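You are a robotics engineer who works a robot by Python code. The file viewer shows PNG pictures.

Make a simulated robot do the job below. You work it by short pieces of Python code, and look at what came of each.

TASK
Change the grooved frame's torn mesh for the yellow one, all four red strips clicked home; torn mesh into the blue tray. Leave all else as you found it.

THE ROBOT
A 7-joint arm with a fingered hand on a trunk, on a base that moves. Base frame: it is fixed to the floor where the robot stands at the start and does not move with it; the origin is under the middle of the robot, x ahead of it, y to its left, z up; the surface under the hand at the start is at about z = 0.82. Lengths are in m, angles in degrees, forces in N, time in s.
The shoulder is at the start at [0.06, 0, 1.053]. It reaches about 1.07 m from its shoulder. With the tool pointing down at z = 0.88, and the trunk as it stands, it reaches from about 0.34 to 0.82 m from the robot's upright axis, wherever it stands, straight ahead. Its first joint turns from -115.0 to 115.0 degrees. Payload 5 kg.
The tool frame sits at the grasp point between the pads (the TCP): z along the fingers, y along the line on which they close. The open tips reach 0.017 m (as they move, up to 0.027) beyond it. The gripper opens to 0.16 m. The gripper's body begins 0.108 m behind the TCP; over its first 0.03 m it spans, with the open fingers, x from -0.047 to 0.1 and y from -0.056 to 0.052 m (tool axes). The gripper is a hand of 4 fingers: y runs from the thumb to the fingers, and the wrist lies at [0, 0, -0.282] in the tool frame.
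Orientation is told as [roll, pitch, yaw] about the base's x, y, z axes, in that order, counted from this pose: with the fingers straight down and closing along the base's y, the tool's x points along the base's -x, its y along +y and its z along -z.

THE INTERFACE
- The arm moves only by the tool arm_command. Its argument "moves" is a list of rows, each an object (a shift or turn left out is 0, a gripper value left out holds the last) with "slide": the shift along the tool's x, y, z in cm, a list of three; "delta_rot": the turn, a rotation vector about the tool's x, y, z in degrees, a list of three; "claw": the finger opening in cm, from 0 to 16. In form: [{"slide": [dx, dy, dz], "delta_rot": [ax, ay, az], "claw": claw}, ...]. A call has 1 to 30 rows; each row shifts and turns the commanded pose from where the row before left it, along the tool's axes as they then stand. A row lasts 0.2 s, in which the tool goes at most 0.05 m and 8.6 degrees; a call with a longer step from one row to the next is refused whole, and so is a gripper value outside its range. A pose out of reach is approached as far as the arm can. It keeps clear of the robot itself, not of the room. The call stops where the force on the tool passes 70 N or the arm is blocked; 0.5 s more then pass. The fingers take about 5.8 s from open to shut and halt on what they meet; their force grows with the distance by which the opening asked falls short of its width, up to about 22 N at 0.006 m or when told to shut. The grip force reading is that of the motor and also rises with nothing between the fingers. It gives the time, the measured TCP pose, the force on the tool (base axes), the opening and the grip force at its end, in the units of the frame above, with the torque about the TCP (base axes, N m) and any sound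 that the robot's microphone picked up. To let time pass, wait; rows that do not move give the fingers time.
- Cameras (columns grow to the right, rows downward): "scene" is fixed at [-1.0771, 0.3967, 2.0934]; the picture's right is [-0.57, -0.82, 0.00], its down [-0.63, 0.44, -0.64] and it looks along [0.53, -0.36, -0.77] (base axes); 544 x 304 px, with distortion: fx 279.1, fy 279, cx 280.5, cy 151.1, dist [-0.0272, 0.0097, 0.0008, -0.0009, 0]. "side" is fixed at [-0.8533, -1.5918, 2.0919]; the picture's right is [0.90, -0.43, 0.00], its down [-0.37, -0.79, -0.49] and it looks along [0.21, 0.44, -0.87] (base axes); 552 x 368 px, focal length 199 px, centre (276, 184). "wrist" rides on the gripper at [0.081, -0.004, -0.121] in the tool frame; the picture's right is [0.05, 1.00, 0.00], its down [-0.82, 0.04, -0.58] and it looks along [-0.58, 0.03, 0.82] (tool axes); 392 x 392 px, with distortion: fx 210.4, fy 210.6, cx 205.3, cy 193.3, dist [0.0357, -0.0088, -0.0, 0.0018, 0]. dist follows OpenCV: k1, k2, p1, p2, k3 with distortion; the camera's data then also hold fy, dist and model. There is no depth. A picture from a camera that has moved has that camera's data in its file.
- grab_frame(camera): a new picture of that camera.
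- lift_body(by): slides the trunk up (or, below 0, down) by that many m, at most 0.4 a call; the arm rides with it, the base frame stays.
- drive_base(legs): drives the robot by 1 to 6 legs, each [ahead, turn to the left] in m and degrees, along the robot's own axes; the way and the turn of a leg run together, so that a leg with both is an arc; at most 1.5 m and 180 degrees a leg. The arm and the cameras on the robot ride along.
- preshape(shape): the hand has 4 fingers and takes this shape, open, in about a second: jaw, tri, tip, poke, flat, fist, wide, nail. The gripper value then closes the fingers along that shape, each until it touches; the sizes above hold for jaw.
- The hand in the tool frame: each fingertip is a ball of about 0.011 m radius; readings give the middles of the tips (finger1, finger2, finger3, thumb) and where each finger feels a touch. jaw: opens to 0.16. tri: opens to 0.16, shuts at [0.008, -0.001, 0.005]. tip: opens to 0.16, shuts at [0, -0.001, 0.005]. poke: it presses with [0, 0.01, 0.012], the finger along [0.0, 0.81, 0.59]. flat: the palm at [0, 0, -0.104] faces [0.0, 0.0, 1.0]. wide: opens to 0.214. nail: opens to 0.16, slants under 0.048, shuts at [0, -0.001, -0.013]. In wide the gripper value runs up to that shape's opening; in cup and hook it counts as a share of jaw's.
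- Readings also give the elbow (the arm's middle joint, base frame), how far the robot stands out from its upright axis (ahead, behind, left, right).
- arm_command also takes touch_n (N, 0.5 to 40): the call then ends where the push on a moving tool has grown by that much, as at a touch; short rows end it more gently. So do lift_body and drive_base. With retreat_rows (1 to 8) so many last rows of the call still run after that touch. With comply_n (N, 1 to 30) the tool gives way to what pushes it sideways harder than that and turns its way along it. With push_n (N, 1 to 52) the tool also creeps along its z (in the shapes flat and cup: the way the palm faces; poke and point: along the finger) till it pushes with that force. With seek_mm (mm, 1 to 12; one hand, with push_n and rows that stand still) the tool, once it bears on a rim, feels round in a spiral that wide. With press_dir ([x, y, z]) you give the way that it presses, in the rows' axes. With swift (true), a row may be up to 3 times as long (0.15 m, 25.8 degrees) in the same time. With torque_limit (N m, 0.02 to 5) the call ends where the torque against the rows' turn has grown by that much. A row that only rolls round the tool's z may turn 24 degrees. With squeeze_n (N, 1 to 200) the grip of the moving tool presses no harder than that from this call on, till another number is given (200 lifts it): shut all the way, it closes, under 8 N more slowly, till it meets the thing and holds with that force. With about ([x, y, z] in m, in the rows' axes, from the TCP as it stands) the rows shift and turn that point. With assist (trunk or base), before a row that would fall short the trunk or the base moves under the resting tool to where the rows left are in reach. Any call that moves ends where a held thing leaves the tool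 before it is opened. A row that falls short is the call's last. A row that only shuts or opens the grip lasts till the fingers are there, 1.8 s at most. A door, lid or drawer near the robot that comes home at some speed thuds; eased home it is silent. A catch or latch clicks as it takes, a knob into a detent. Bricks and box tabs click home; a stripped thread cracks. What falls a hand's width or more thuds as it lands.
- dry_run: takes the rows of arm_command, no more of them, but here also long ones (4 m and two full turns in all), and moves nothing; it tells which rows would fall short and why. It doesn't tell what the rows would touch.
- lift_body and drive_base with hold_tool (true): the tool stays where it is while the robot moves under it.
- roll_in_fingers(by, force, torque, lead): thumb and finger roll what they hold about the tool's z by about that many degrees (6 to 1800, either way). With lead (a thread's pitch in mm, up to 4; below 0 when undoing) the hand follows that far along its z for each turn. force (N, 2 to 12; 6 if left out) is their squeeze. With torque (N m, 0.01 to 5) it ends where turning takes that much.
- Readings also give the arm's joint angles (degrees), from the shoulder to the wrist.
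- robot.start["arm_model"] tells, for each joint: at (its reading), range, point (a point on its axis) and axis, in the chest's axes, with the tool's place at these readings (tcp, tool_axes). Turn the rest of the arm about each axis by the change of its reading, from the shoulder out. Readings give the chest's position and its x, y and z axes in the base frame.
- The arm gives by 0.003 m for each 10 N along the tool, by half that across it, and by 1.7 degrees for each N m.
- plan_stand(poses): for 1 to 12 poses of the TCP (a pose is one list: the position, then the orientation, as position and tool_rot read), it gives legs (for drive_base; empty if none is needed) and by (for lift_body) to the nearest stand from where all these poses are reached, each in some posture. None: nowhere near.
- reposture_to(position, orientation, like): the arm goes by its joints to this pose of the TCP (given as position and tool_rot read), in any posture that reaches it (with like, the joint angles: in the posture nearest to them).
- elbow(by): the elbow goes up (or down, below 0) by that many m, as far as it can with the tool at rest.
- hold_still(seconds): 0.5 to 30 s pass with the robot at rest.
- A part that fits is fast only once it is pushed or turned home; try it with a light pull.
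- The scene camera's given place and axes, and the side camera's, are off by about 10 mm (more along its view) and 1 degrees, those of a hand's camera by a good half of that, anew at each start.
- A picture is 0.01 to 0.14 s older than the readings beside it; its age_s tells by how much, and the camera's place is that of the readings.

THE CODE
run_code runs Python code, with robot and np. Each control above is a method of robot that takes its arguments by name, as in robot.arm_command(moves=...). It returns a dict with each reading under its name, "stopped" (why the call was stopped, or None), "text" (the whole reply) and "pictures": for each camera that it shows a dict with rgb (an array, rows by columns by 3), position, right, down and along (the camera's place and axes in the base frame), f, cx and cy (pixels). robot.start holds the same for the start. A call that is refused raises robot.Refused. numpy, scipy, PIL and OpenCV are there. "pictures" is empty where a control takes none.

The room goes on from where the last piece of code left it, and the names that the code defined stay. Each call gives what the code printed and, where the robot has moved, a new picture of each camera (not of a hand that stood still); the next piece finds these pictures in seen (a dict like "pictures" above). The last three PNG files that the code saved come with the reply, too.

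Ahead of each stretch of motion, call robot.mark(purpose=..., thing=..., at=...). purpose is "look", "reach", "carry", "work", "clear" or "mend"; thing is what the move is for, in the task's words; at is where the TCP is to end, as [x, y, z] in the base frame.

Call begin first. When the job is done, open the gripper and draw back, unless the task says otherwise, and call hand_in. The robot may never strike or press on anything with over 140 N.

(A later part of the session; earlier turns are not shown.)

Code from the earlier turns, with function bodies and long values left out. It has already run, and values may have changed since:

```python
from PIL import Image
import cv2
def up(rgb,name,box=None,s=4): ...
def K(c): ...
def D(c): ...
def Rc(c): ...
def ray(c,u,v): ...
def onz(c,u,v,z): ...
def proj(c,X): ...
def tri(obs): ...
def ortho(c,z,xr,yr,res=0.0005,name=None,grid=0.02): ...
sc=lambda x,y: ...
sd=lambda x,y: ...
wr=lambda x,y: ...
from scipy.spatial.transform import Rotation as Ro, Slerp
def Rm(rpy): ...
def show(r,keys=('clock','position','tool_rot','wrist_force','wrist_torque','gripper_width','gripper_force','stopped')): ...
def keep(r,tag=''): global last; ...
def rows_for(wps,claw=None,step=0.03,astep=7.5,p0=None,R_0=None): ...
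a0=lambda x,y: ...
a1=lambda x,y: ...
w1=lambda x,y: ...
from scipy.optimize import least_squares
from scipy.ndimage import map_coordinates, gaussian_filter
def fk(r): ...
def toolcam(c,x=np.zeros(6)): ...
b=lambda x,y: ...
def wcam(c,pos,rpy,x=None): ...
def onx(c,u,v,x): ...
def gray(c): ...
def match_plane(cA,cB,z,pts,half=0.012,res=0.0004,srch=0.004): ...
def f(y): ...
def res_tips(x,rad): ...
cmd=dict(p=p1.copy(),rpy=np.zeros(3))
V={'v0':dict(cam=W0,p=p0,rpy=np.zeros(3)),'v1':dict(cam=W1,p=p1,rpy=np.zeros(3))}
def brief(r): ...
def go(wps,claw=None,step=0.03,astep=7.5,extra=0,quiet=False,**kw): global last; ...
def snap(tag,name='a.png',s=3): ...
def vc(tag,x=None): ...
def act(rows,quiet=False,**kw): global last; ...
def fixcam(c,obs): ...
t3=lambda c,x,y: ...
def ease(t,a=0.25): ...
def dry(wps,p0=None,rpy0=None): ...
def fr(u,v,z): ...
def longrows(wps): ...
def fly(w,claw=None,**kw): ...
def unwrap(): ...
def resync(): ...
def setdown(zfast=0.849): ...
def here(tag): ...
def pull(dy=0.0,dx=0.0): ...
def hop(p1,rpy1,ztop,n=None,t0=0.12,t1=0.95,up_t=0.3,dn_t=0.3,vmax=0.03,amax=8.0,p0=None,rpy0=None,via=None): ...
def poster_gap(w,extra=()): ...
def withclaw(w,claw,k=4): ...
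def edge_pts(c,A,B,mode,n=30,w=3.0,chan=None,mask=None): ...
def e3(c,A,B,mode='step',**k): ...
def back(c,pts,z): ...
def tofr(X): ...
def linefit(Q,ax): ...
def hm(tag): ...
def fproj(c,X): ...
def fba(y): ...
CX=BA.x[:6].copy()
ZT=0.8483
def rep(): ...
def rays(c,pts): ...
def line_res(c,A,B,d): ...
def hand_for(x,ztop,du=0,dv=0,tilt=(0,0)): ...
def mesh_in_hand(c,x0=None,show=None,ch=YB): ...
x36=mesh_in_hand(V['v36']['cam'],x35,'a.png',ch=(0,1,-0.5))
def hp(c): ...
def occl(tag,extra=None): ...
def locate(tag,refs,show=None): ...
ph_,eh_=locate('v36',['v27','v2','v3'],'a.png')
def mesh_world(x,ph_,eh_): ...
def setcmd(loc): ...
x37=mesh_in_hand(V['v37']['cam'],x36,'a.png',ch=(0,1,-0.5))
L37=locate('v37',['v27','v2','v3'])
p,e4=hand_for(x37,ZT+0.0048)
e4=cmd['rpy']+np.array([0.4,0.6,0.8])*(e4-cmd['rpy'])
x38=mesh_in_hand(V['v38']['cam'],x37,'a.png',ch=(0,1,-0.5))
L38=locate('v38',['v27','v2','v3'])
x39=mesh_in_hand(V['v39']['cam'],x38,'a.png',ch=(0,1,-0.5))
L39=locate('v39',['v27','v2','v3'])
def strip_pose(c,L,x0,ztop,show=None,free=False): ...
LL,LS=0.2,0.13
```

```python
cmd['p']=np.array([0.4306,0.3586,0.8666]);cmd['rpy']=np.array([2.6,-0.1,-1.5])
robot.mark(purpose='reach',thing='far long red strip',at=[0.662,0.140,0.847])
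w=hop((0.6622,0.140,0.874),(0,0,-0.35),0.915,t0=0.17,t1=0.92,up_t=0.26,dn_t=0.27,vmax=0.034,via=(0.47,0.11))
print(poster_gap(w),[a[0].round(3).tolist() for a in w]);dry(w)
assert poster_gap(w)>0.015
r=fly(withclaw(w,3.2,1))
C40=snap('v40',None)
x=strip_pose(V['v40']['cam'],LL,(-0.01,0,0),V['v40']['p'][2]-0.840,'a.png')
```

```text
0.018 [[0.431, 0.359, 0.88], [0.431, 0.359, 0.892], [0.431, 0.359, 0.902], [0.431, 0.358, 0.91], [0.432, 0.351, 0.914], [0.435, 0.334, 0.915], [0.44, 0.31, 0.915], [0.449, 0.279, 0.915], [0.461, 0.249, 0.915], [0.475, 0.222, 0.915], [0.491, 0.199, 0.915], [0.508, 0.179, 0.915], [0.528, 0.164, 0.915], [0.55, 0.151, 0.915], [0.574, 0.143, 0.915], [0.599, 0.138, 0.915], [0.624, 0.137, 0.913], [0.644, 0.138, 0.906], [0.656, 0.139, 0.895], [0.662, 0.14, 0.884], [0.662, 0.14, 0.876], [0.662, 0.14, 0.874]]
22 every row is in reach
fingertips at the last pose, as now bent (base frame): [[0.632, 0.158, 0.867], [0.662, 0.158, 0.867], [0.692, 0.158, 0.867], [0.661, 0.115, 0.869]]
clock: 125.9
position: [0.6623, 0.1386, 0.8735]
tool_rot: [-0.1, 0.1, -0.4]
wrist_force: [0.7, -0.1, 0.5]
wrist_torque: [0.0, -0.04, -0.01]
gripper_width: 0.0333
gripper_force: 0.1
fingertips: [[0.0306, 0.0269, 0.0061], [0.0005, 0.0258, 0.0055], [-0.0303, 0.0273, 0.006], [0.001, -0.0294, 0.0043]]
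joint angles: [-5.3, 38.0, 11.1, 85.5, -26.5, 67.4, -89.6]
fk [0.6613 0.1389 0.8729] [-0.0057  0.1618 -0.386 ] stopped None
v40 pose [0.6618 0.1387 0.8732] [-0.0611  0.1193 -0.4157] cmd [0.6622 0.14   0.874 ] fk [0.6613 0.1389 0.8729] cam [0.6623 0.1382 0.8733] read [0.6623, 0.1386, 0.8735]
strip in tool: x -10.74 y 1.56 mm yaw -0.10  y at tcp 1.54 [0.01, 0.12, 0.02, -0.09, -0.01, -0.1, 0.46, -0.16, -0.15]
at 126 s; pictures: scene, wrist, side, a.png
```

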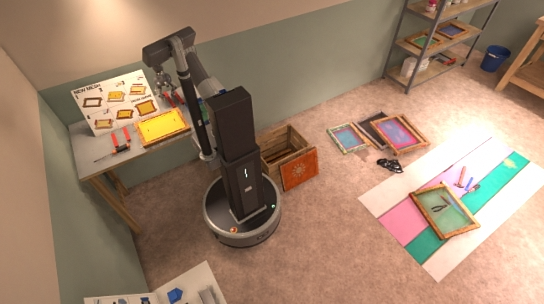

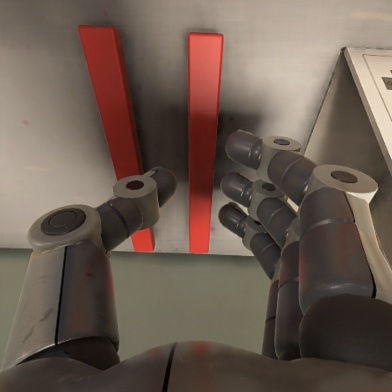

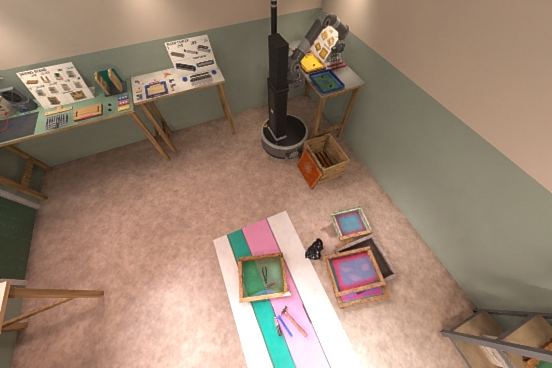

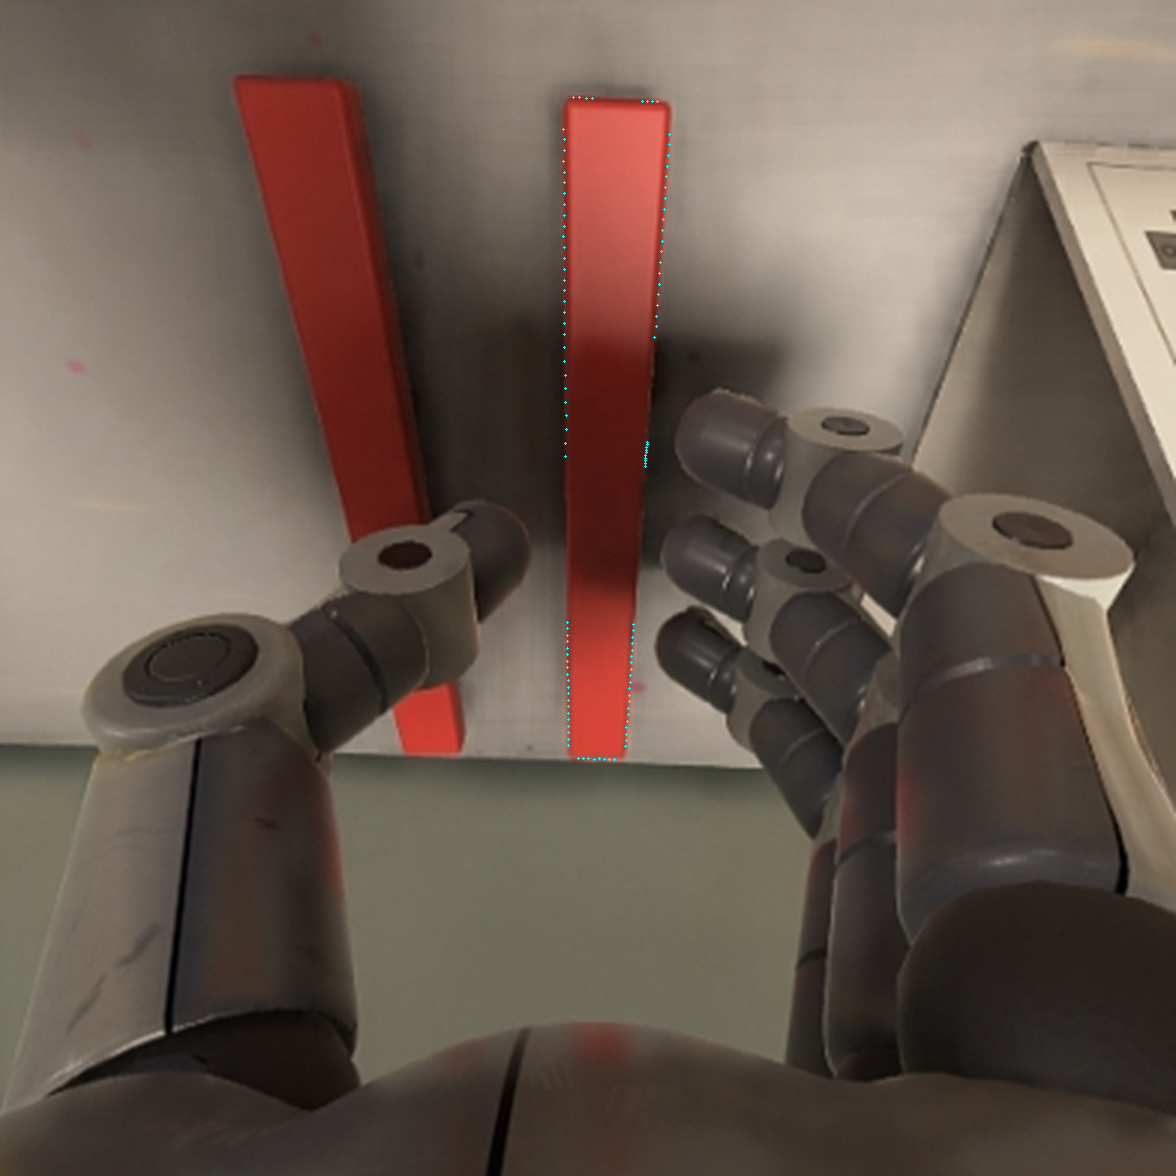

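```python
def regrip(tag,x,xwant,L,t1,t2,zg=0.8471,gain=0.85):
    v=V[tag];here(tag);R=Rm(v['rpy']);e=cmd['rpy'].copy();e[2]-=np.degrees(x[2])*0.6
    d=R@np.array([x[0]-xwant,x[1]-x[0]*x[2]+0.0001,0])*gain;p=cmd['p']+d
    r=go([((p[0],p[1],cmd['p'][2]-0.009),e,None,0.005),((p[0],p[1],zg+0.002),e,None,0.005),((p[0],p[1],zg),e,None,0.002)],quiet=True)
    snap(t1,None);x=strip_pose(V[t1]['cam'],L,(xwant,0,0),V[t1]['p'][2]-0.840,'a.png')
    assert abs(x[1]-x[0]*x[2])<0.0009 and abs(V[t1]['p'][2]-zg)<0.0011,'off centre'
    r=act([dict(claw=0),{}])
    snap(t2,None);return strip_pose(V[t2]['cam'],L,x,V[t2]['p'][2]-0.840,'a.png')
x=regrip('v40',x,-0.009,LL,'v41','v42')
```

```text
v41 pose [0.6623 0.1399 0.8477] [-0.045   0.1011 -0.4099] cmd [0.6633 0.1401 0.8471] fk [0.6622 0.1394 0.8475] cam [0.6636 0.1401 0.8484] read [0.6611, 0.1406, 0.8473]
strip in tool: x -10.07 y 0.43 mm yaw -0.06  y at tcp 0.42 [0.06, 0.07, 0.03, -0.0, -0.07, -0.24, 0.86, -0.14, -0.2]
clock: 129.5
position: [0.6612, 0.1405, 0.8477]
tool_rot: [-0.1, 0.0, -0.4]
wrist_force: [-0.2, 0.9, 0.9]
mean force: [-0.25, -0.07, 0.37]
wrist_torque: [0.0, -0.09, 0.02]
gripper_width: 0.0166
gripper_force: 22.3
fingertips: [[0.0301, 0.0159, 0.0066], [-0.0001, 0.0157, 0.006], [-0.0304, 0.0166, 0.006], [-0.0011, -0.0215, 0.0039]]
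touch: [[0.03, 0.0078, 0.007], [-0.0001, 0.0085, 0.0067], [-0.03, 0.0072, 0.0087], [-0.0008, -0.0138, 0.0082]]
joint angles: [-5.4, 40.0, 11.0, 86.2, -26.0, 64.1, -88.1]
fk [0.6621 0.1394 0.8475] [ 0.0083  0.0855 -0.4086] stopped None
v42 pose [0.6623 0.1398 0.8479] [-0.0462  0.0519 -0.3947] cmd [0.6633 0.1401 0.8471] fk [0.6621 0.1394 0.8475] cam [0.6637 0.1399 0.8488] read [0.6612, 0.1405, 0.8477]
strip in tool: x -9.96 y -2.73 mm yaw 0.45  y at tcp -2.65 [0.14, 0.16, 0.02, -0.03, -0.01, -0.96, 0.71, -0.08, -0.18]
at 130 s; pictures: scene, wrist, side, a.png
```

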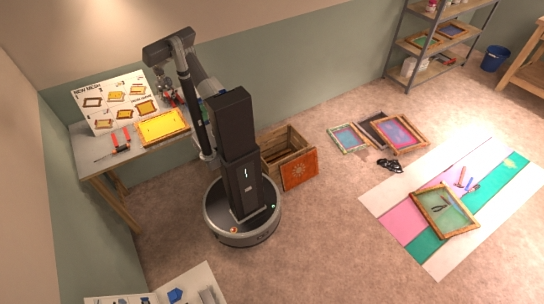

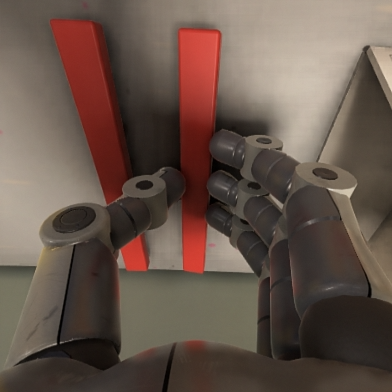

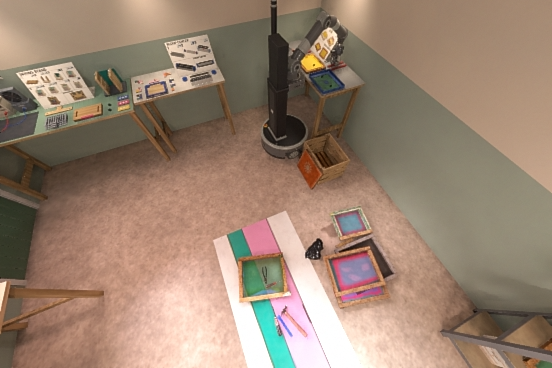

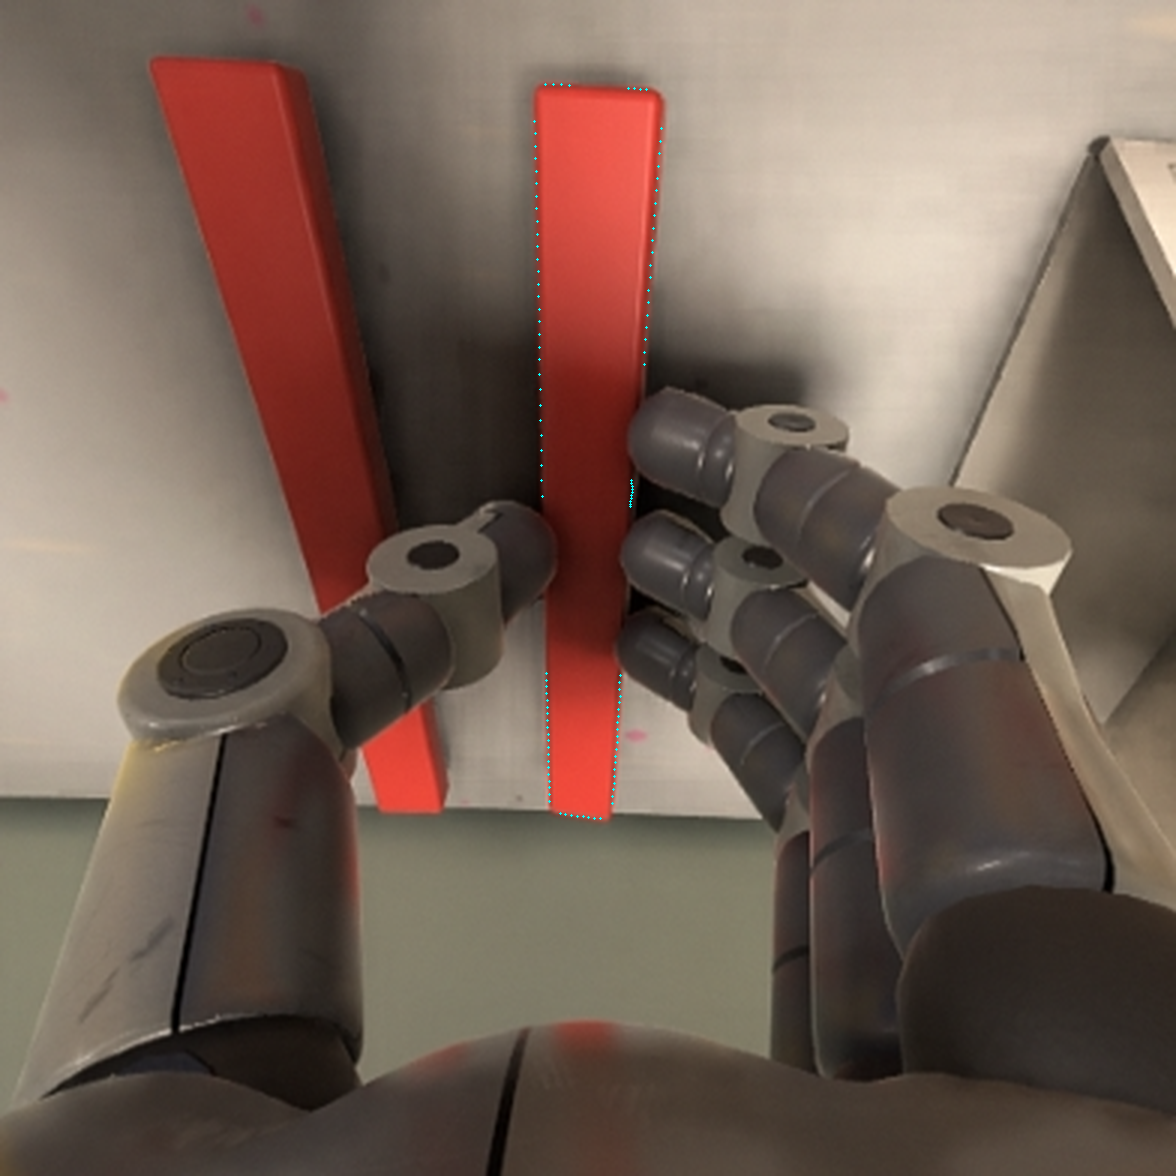

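```python
def strip_roll(tag,L,x,ztop):
    c=V[tag]['cam'];tc=toolcam(c,CX);h=L/2
    def W(a,b_,dz=0): return np.array([x[0]+a*np.cos(x[2])-b_*np.sin(x[2]),x[1]+a*np.sin(x[2])+b_*np.cos(x[2]),ztop+dz])
    o=edge_pts(c,*fproj(tc,np.array([W(-h,-0.0075,0.0009),W(-h,0.0075,0.0009)])),'step',n=15,w=3,chan=(0.4,-1.2,0.1))
    X=np.array([onx(tc,u,v,x[0]-h) for u,v in o]);pf=np.polyfit(X[:,1],X[:,2],1)
    print(tag,'roll about tool x %.1f deg'%np.degrees(np.arctan(pf[0])),'far top z %.4f'%X[:,2].mean());return np.degrees(np.arctan(pf[0]))
for t in('v22','v23','v25','v26','v16','v17','v20'): strip_roll(t,LL,np.array([-0.0097,-0.0001,0]),0.006)
strip_roll('v41',LL,np.array([-0.01,0.0004,0]),0.0077);strip_roll('v42',LL,x,0.0077)
ims=[np.array(Image.fromarray(V[t]['cam']['rgb']).crop(bx).resize((600,360),Image.BICUBIC)) for bx in((170,250,220,280),(175,20,225,50)) for t in('v41','v42')]
Image.fromarray(np.vstack([np.hstack(ims[:2]),np.hstack(ims[2:])])).save('a.png')
```

```text
v22 roll about tool x 0.7 deg far top z 0.0066
v23 roll about tool x -0.8 deg far top z 0.0067
v25 roll about tool x -6.3 deg far top z 0.0065
v26 roll about tool x -5.2 deg far top z 0.0062
v16 roll about tool x 1.0 deg far top z 0.0063
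v17 roll about tool x -0.9 deg far top z 0.0061
v20 roll about tool x -2.0 deg far top z 0.0066
v41 roll about tool x -2.0 deg far top z 0.0075
v42 roll about tool x -7.9 deg far top z 0.0080
at 130 s; pictures: a.png
```

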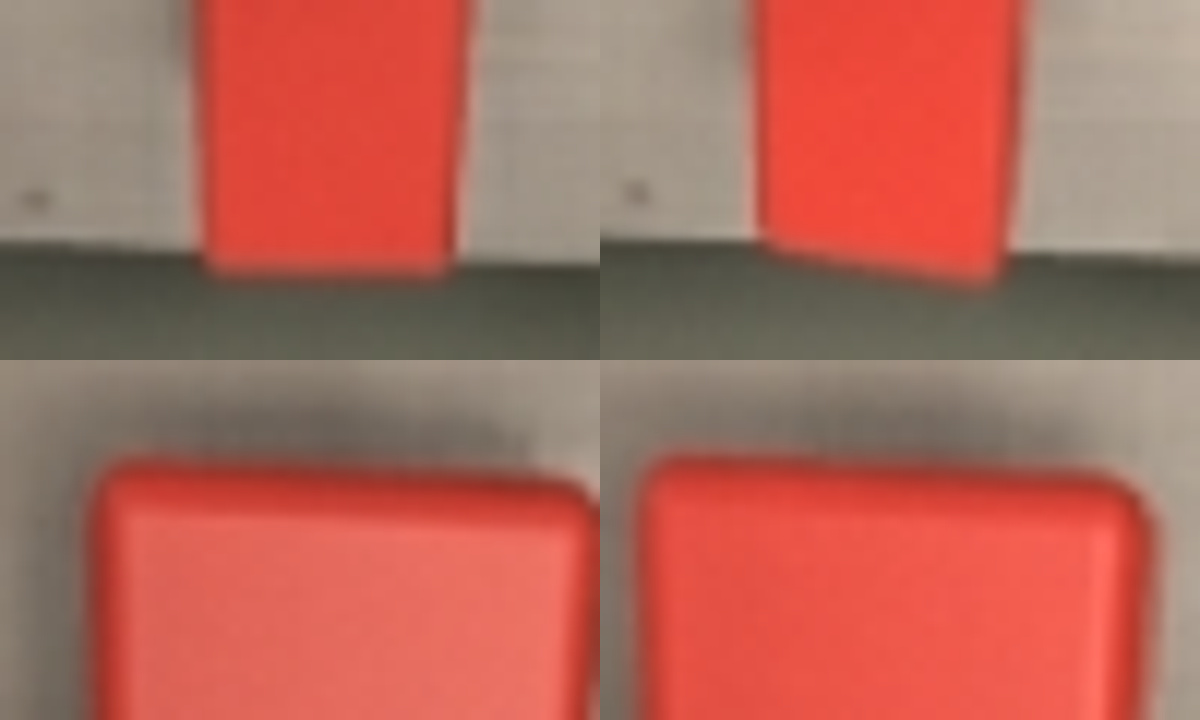

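```python
robot.mark(purpose='mend',thing='far long red strip',at=[0.662,0.1405,0.8455])
r=act([dict(delta_rot=[2.0,0,0]) for _ in range(3)],about=[0,-0.002,0.0279])
snap('v43',None);x=strip_pose(V['v43']['cam'],LL,x,0.0077)
r=act([dict(claw=3.0),{},{}])
snap('v44',None);x=strip_pose(V['v44']['cam'],LL,(-0.01,-0.0015,0),0.0077,'a.png')
```

```text
clock: 130.6
position: [0.6626, 0.1416, 0.8471]
tool_rot: [-6.0, 0.2, -0.3]
wrist_force: [-0.7, 0.2, 0.5]
wrist_torque: [0.01, -0.02, 0.02]
gripper_width: 0.0166
gripper_force: 21.6
fingertips: [[0.0301, 0.0159, 0.0066], [-0.0001, 0.0157, 0.006], [-0.0294, 0.0152, 0.0056], [-0.0011, -0.0215, 0.0039]]
touch: [[0.0297, 0.0082, 0.008], [0.0, 0.0074, 0.0067], [-0.0296, 0.0069, 0.0084], [0.0002, -0.0147, 0.0085]]
joint angles: [-10.5, 41.1, 7.9, 84.1, -31.4, 67.7, -84.4]
fk [0.6623 0.1423 0.8471] [-5.9526  0.1906 -0.4573] stopped None
v43 pose [0.6626 0.1422 0.8473] [-5.9829  0.1662 -0.3515] cmd [0.6633 0.1401 0.8471] fk [0.6623 0.1423 0.8471] cam [0.6632 0.1427 0.8478] read [0.6626, 0.1416, 0.8471]
strip in tool: x -9.93 y -2.88 mm yaw 0.55  y at tcp -2.78 [0.2, 0.21, -0.08, -0.09, 0.14, -1.19, 0.57, -0.05, -0.17]
clock: 132.1
position: [0.6627, 0.142, 0.8468]
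tool_rot: [-6.0, 0.2, -0.3]
wrist_force: [0.7, -0.3, -0.5]
mean force: [0.0, -0.08, -0.04]
wrist_torque: [0.0, 0.03, 0.01]
gripper_width: 0.0303
gripper_force: 0.0
fingertips: [[0.0304, 0.0244, 0.0055], [0.0006, 0.025, 0.0055], [-0.0301, 0.026, 0.006], [0.0002, -0.0283, 0.0036]]
joint angles: [-10.5, 41.1, 7.9, 84.0, -31.4, 67.8, -84.5]
fk [0.6627 0.1426 0.8477] [-5.9433  0.1861 -0.4255] stopped None
v44 pose [0.6629 0.1425 0.8474] [-5.9788  0.1827 -0.3267] cmd [0.6633 0.1401 0.8471] fk [0.6627 0.1426 0.8477] cam [0.6634 0.143  0.8476] read [0.6627, 0.142, 0.8468]
strip in tool: x -10.36 y -1.35 mm yaw -0.90  y at tcp -1.52 [0.06, 0.13, 0.18, -0.0, -1.26, 0.49, -0.12, -0.88, 0.9]
at 132 s; pictures: scene, wrist, side, a.png
```

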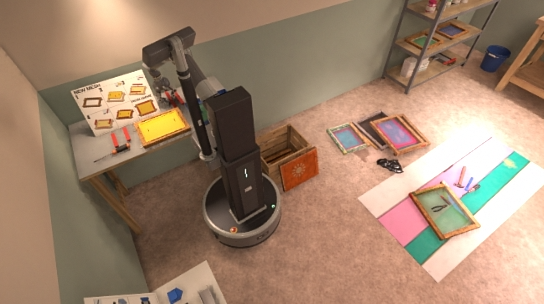

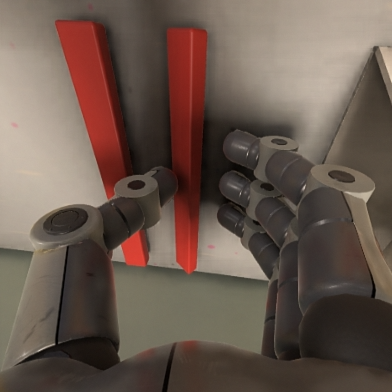

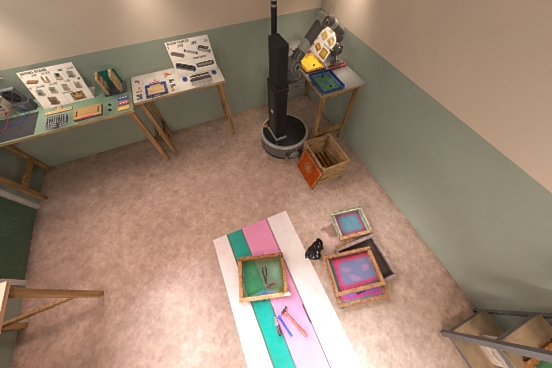

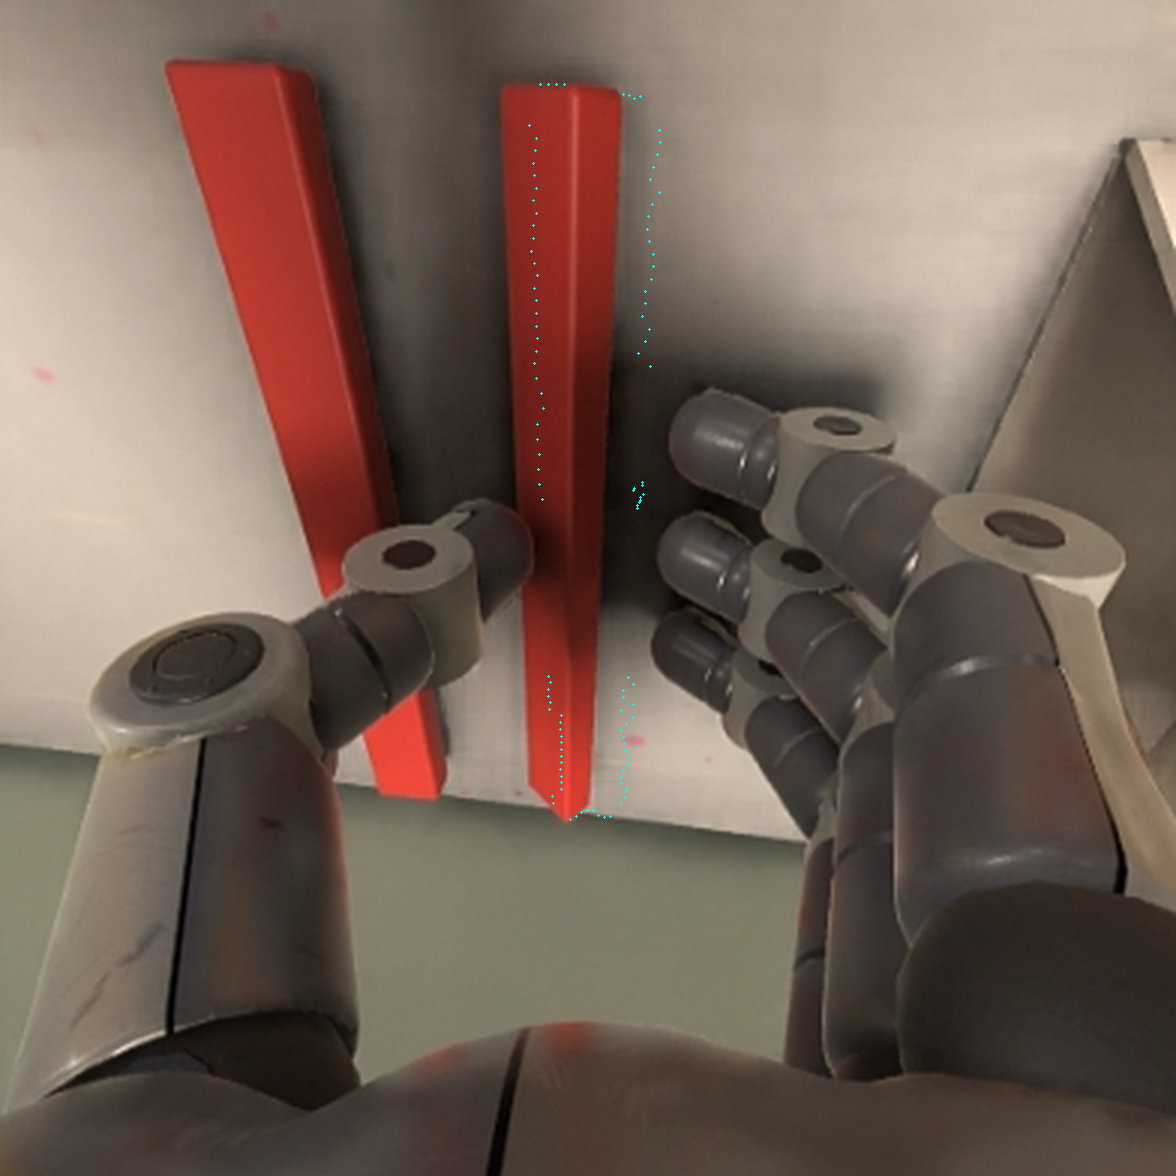

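```python
C44=vc('v44');RC=(1,-1.6,0.6)
A=back(C44,np.r_[e3(C44,(502,110),(516,490),chan=RC),e3(C44,(523,610),(529,770),chan=RC,n=15)],0.8288)
Cc=back(C44,np.r_[e3(C44,(621,110),(609,350),chan=RC),e3(C44,(597,650),(590,790),chan=RC,n=15)],0.835)
for Q in(A,Cc): pf=np.polyfit(Q[:,0]-0.672,Q[:,1],1);print(pf[1],np.degrees(pf[0]))
print('B',onz(*t3(C44,575,130),0.843),onz(*t3(C44,568,820),0.843))
print('poster corner',[onz(*t3(vc(t),u,v),0.826) for t,u,v in(('v24',1066,146),('v26',1110,143),('v40',1033,147))])
print('poster side',tri([t3(vc('v24'),1066,146),t3(vc('v0'),394,660)]))
# hand extents
tc=toolcam(C44,CX)
for n,(u,v,x_) in dict(f1K2_30=(1025,528,0.042),f1K2_18=(987,522,0.042)).items(): print(n,onx(tc,u/3-.5,v/3-.5,x_))
up(C44['rgb'],'a.png',(130,150,260,290),8)
```

```text
0.11902077427615242 -0.9871875089078127
0.14204464677955583 -1.0277596626981422
B [0.5786 0.1368 0.843 ] [0.7708 0.1339 0.843 ]
poster corner [array([0.5774, 0.2349, 0.826 ]), array([0.5776, 0.2336, 0.826 ]), array([0.578 , 0.2336, 0.826 ])]
poster side (array([0.578 , 0.236 , 0.8254]), [0.0009, 0.0009])
f1K2_30 [ 0.042   0.059  -0.0503]
f1K2_18 [ 0.042   0.0545 -0.0489]
at 132 s; pictures: a.png
```

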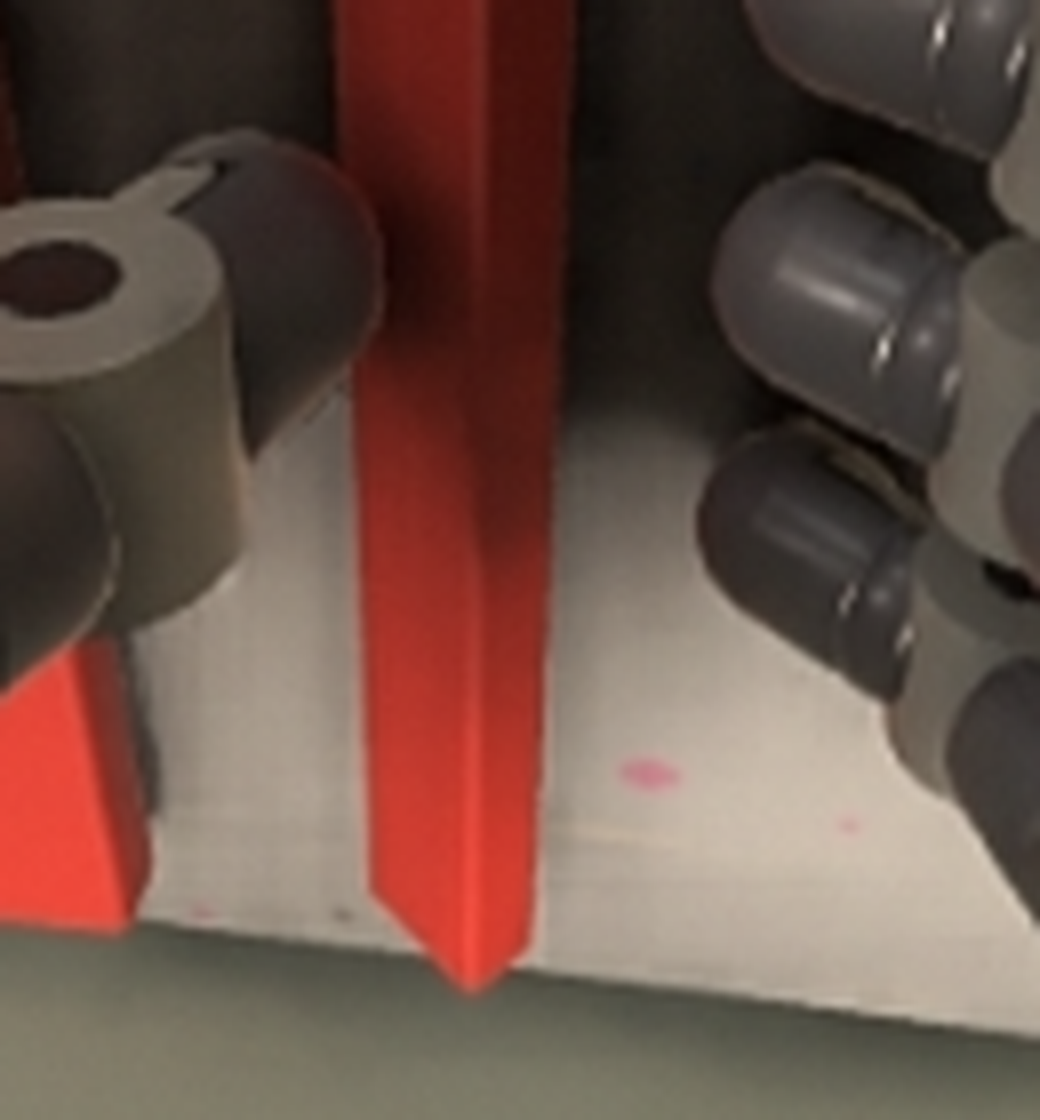

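```python
robot.mark(purpose='mend',thing='far long red strip',at=[0.672,0.163,0.864])
cmd['p']=V['v44']['p'].copy();cmd['rpy']=np.array([-6.0,0.1,-0.35])
PY=0.1383;er=(10,0,-1.0)
def nailpose(y,z): return np.array([0.672,PY+y+0.02097,0.82+z+0.0233])
r=go([((0.665,0.1425,0.857),(-2,0,-0.5),None,0.005),((0.670,0.145,0.8645),(7,0,-0.9),1.8,0.004),(nailpose(-0.010,0.0218),er,1.8,0.003)],astep=4,extra=1)
C45=snap('v45')
def nail_now(tag):
    v=V[tag];N=v['p']+Rm(v['rpy'])@np.array([0,-0.0247,0.0193]);print('nail rel P (mm)',(N[1]-PY)*1e3,(N[2]-0.82)*1e3)
nail_now('v45')
```

```text
clock: 134.1
position: [0.6726, 0.151, 0.8649]
tool_rot: [9.9, 0.0, -1.1]
wrist_force: [-0.4, 0.4, 0.2]
wrist_torque: [0.0, -0.03, -0.03]
gripper_width: 0.0185
gripper_force: 0.1
fingertips: [[0.0295, 0.0195, 0.007], [0.0004, 0.0204, 0.0064], [-0.0301, 0.0199, 0.0058], [-0.0001, -0.0222, 0.0044]]
joint angles: [1.9, 39.6, 16.4, 85.7, -17.7, 62.8, -94.8]
fk [0.6723 0.1501 0.865 ] [10.0321 -0.1508 -1.1003] stopped None
v45 pose [0.6722 0.1503 0.8648] [ 9.9719 -0.0729 -1.085 ] cmd [0.672  0.1493 0.8651] fk [0.6723 0.1501 0.865 ] cam [0.6717 0.1499 0.8644] read [0.6726, 0.151, 0.8649]
nail rel P (mm) -9.006982710717343 21.54358070933582
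at 134 s; pictures: scene, wrist, side, a.png
```

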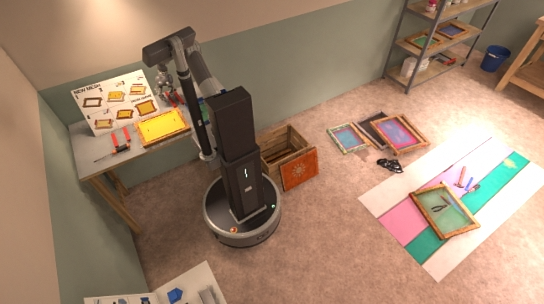

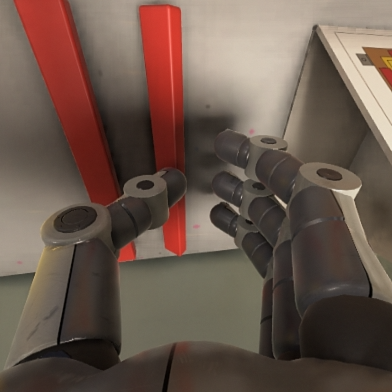

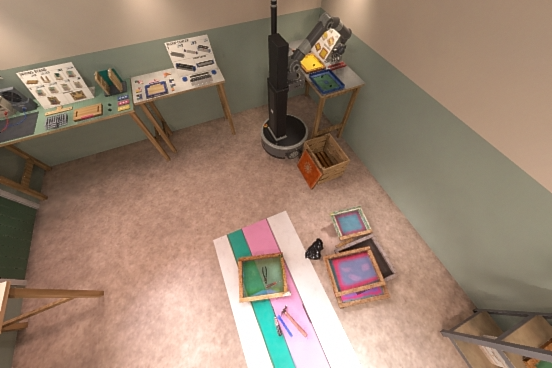

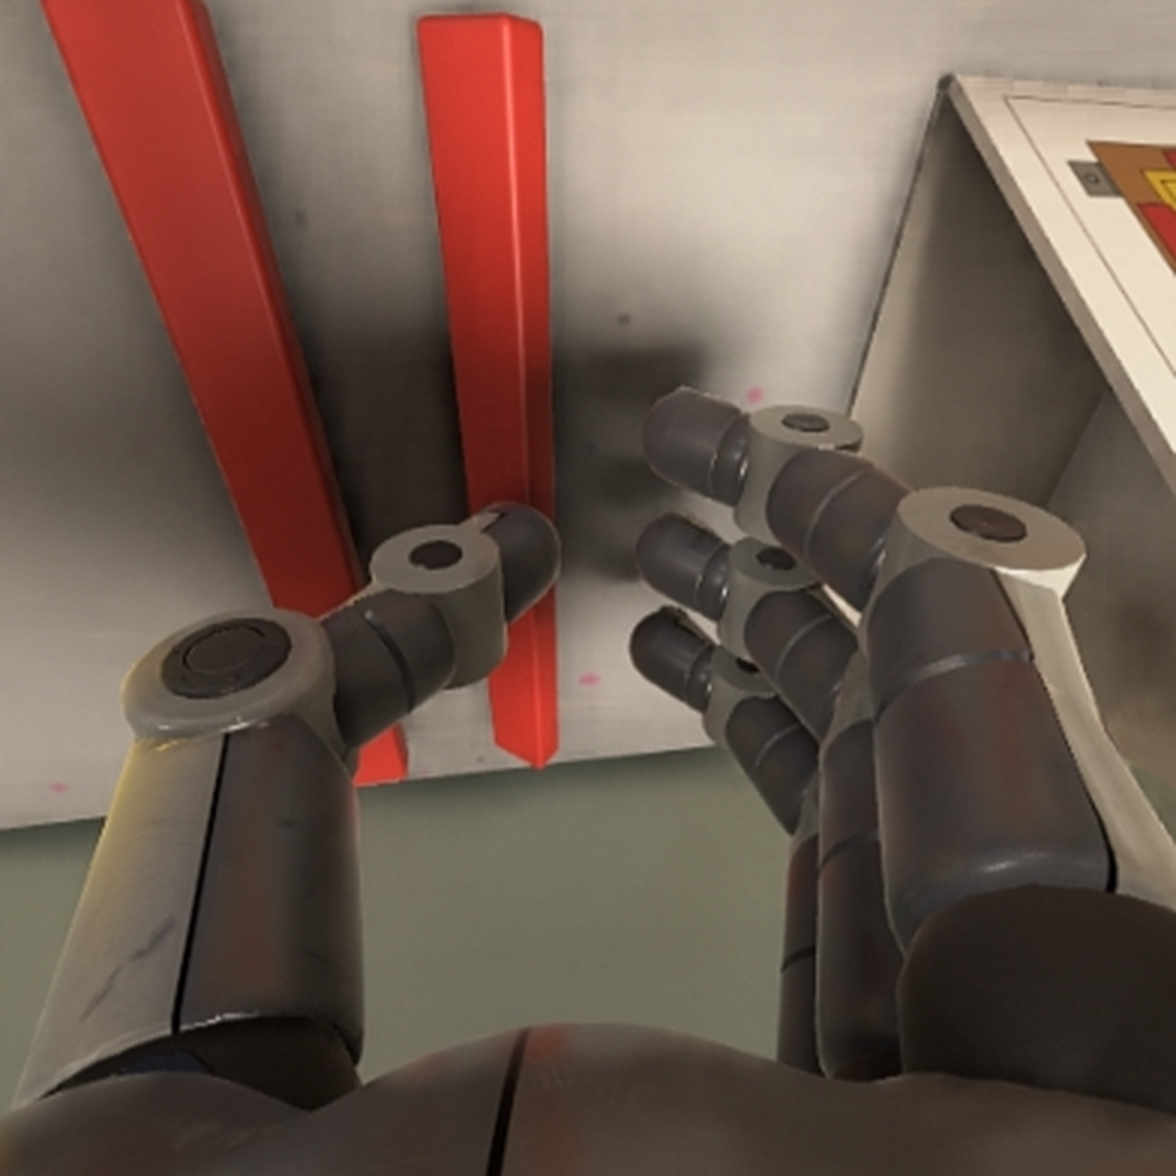

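```python
from scipy.spatial import ConvexHull
_ico=np.array([[np.cos(a)*np.cos(b_),np.sin(a)*np.cos(b_),np.sin(b_)] for a in np.linspace(0,np.pi/2,5) for b_ in np.linspace(0,np.pi/2,5)])
def cap_pts(L,r=0.0022):
    h=np.array([L/2,0.011,0.006])-r
    return np.concatenate([(h+r*_ico)*[a,b_,c_] for a in(-1,1) for b_ in(-1,1) for c_ in(-1,1)])+[0,0,0.014]
def hull2(c,X):
    p=fproj(c,X);return p[ConvexHull(p).vertices]
def undist(c,p): return cv2.undistortPoints(np.array(p,float).reshape(-1,1,2),K(c),D(c)).reshape(-1,2)*210
def fit_strip(c,L,x0,prior,show=None,chan=(1,-1.5,0.5),w0=5):
    """x=(x,y,z of the rib's bottom middle, roll,pitch,yaw deg) in c's frame (z up)"""
    M=cap_pts(L);x=np.array(x0,float);x0=np.array(x0,float)
    def WX(x): return Ro.from_euler('xyz',x[3:],degrees=True).apply(M)+x[:3]
    def hq(x):
        q=(WX(x)-c['position'])@Rc(c);return ConvexHull(q[:,:2]/q[:,2:]*210)
    im=c['rgb'].astype(float)@np.array(chan)
    for it in range(4):
        H=hq(x);Pv=H.points[H.vertices];obs=[];wt=[]
        for a,b_ in zip(Pv,np.roll(Pv,-1,0)):
            l=np.linalg.norm(b_-a)
            if l<3: continue
            ks=np.linspace(0.5/l,1-0.5/l,int(l/(4 if l>60 else 0.7)))
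            q=np.c_[(a+(b_-a)*ks[:,None])/210,np.ones(len(ks))];pp=fproj(c,c['position']+q@Rc(c).T);t=(b_-a)/l;nrm=np.array([t[1],-t[0]])
            ww=w0 if it==0 else 2.5;ss=np.arange(-ww,ww+.01,0.1)
            for p in pp:
                if p.min()<3 or (128<p[1]<236 and l>60): continue
                pr=gaussian_filter(map_coordinates(im,[p[1]+ss*nrm[1],p[0]+ss*nrm[0]],order=1),5,mode='nearest');g=-np.gradient(pr);i=np.argmax(g)
                if 3<i<len(ss)-4 and g[i]>0.8: obs.append(p+ss[i]*nrm)
        obs=np.array(obs);U=undist(c,obs)
        def res(x):
            E=hq(x).equations;r=(U@E[:,:2].T+E[:,2]).max(1)/0.25
            return np.r_[r/np.sqrt(np.sqrt(1+r*r)),(x-x0)/np.array(prior)]
        s=least_squares(res,x,x_scale=[1e-3]*3+[1]*3);x=s.x
    print('strip',x[:3].round(4),x[3:].round(2),'n',len(obs),'rms %.2f'%(s.fun[:-6].std()*.25))
    if show:
        I=np.array(Image.fromarray(c['rgb']).resize((1176,1176),Image.LANCZOS))
        for u,v in obs: cv2.circle(I,(int((u+.5)*3),int((v+.5)*3)),1,(0,255,255),-1)
        Image.fromarray(I).save(show)
    return x
TP=[0.01,0.01,0.0005,30,0.1,5]
for t,x0 in(('v26',(0.672,0.14,0.82,0,0,-0.4)),('v41',(0.672,0.14,0.82,0,0,-0.4)),('v42',(0.672,0.14,0.8204,10,0,-0.8)),('v43',(0.672,0.14,0.8204,5,0,-0.8)),('v44',(0.672,0.14,0.8216,43,0,-1)),('v45',(0.672,0.14,0.8216,43,0,-1))):
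    print(t,end=' ');fit_strip(vc(t),LL,x0,TP)
r=go([(cmd['p']+[0,0.009,0],er,None,0.0012)])
C46=snap('v46');nail_now('v46')
xs=fit_strip(C46,LL,(0.672,0.1405,0.8209,23,0,-1),TP,'a.png',w0=7)
```

```text
v26 strip [0.6724 0.1396 0.8206] [-0.31 -0.18 -0.36] n 137 rms 0.08
v41 strip [0.6723 0.1402 0.8209] [-0.32 -0.24 -0.33] n 135 rms 0.08
v42 strip [0.6722 0.1381 0.8208] [ 3.6  -0.15 -0.86] n 139 rms 0.14
v43 strip [0.6724 0.1375 0.8204] [-2.53 -0.16 -0.88] n 139 rms 0.14
v44 strip [0.6727 0.1397 0.8219] [40.21  0.01 -1.01] n 134 rms 0.09
v45 strip [0.6725 0.1405 0.8217] [40.77  0.03 -1.01] n 139 rms 0.09
clock: 136.1
position: [0.6731, 0.1581, 0.8654]
tool_rot: [10.0, -0.2, -1.0]
wrist_force: [0.5, -0.7, 1.4]
wrist_torque: [-0.02, 0.04, -0.01]
gripper_width: 0.017
gripper_force: 0.1
fingertips: [[0.0295, 0.0195, 0.007], [0.0004, 0.0204, 0.0064], [-0.0301, 0.0199, 0.0058], [-0.0007, -0.021, 0.0041]]
touch: [-, -, -, [0.0014, -0.0228, 0.0186]]
joint angles: [1.0, 39.8, 16.4, 85.3, -17.9, 63.0, -94.0]
fk [0.6717 0.1591 0.8654] [ 9.9869 -0.0752 -1.0185] stopped None
v46 pose [0.6725 0.1588 0.8656] [ 9.964  -0.1521 -1.0125] cmd [0.672  0.1583 0.8651] fk [0.6717 0.1591 0.8654] cam [0.6736 0.1587 0.8661] read [0.6731, 0.1581, 0.8654]
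nail rel P (mm) -0.5314848510658277 22.294769573796614
strip [0.6728 0.1414 0.8215] [30.12 -0.   -0.99] n 143 rms 0.09
at 136 s; pictures: scene, wrist, side, a.png
```

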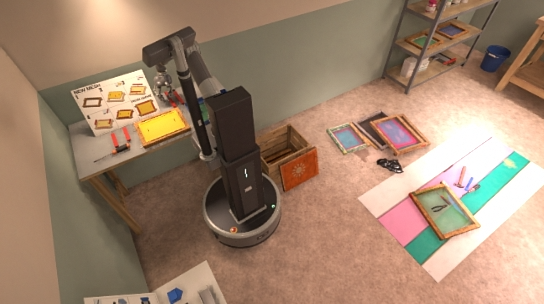

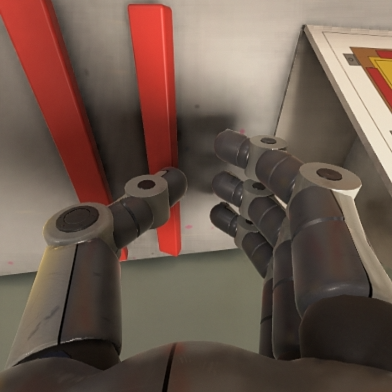

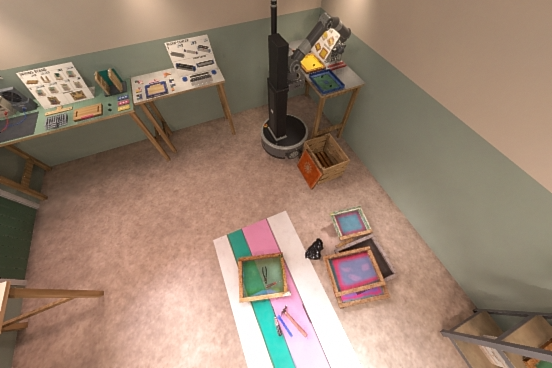

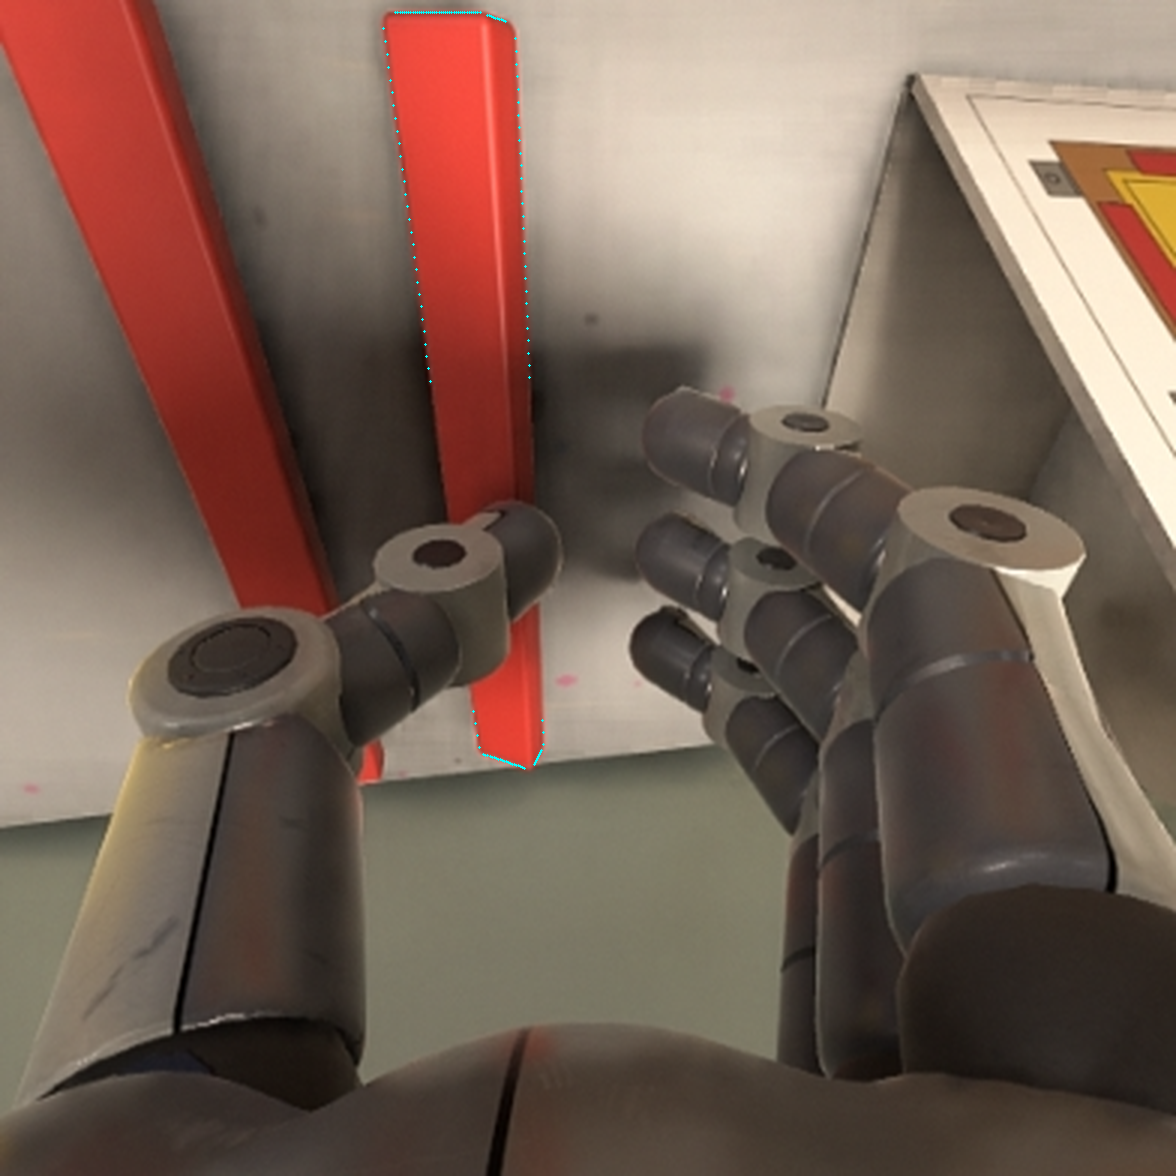

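```python
NT=np.array([0,-0.0228,0.0186])
def nailmove(steps,roll):
    N0=cmd['p']+Rm(cmd['rpy'])@NT;r0=cmd['rpy'][0];w=[]
    for i,(dy,dz) in enumerate(steps):
        e=(r0+(roll-r0)*(i+1)/len(steps),0,-1.0);w.append((N0+[0,dy*1e-3,dz*1e-3]-Rm(e)@NT,e))
    return go(w)
r=nailmove([(d,np.sqrt(22.6**2-(d+0.3)**2)-22.6-0.03*d) for d in np.linspace(1,7,7)],13)
C47=snap('v47')
xs=fit_strip(C47,LL,(0.6728,0.1416,0.821,13,0,-1),TP,'a.png',w0=7)
```

```text
clock: 138.1
position: [0.6724, 0.1664, 0.8649]
tool_rot: [12.8, -0.1, -1.1]
wrist_force: [0.3, 0.9, 0.9]
wrist_torque: [0.0, 0.0, -0.02]
gripper_width: 0.018
gripper_force: 0.0
fingertips: [[0.0295, 0.0195, 0.007], [0.0004, 0.0204, 0.0064], [-0.0301, 0.0199, 0.0058], [0.0001, -0.0222, 0.0034]]
touch: [-, -, -, [0.0016, -0.0245, 0.0192]]
joint angles: [2.8, 40.2, 18.0, 85.7, -15.4, 61.8, -95.4]
fk [0.672  0.1653 0.8638] [12.8043 -0.0077 -1.1367] stopped None
v47 pose [0.6723 0.1658 0.8644] [12.7794 -0.0661 -1.1152] cmd [0.672  0.1641 0.8647] fk [0.672  0.1653 0.8638] cam [0.673  0.1659 0.8653] read [0.6724, 0.1664, 0.8649]
strip [0.6725 0.1412 0.8207] [ 0.84 -0.13 -1.02] n 111 rms 0.09
at 138 s; pictures: scene, wrist, side, a.png
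```

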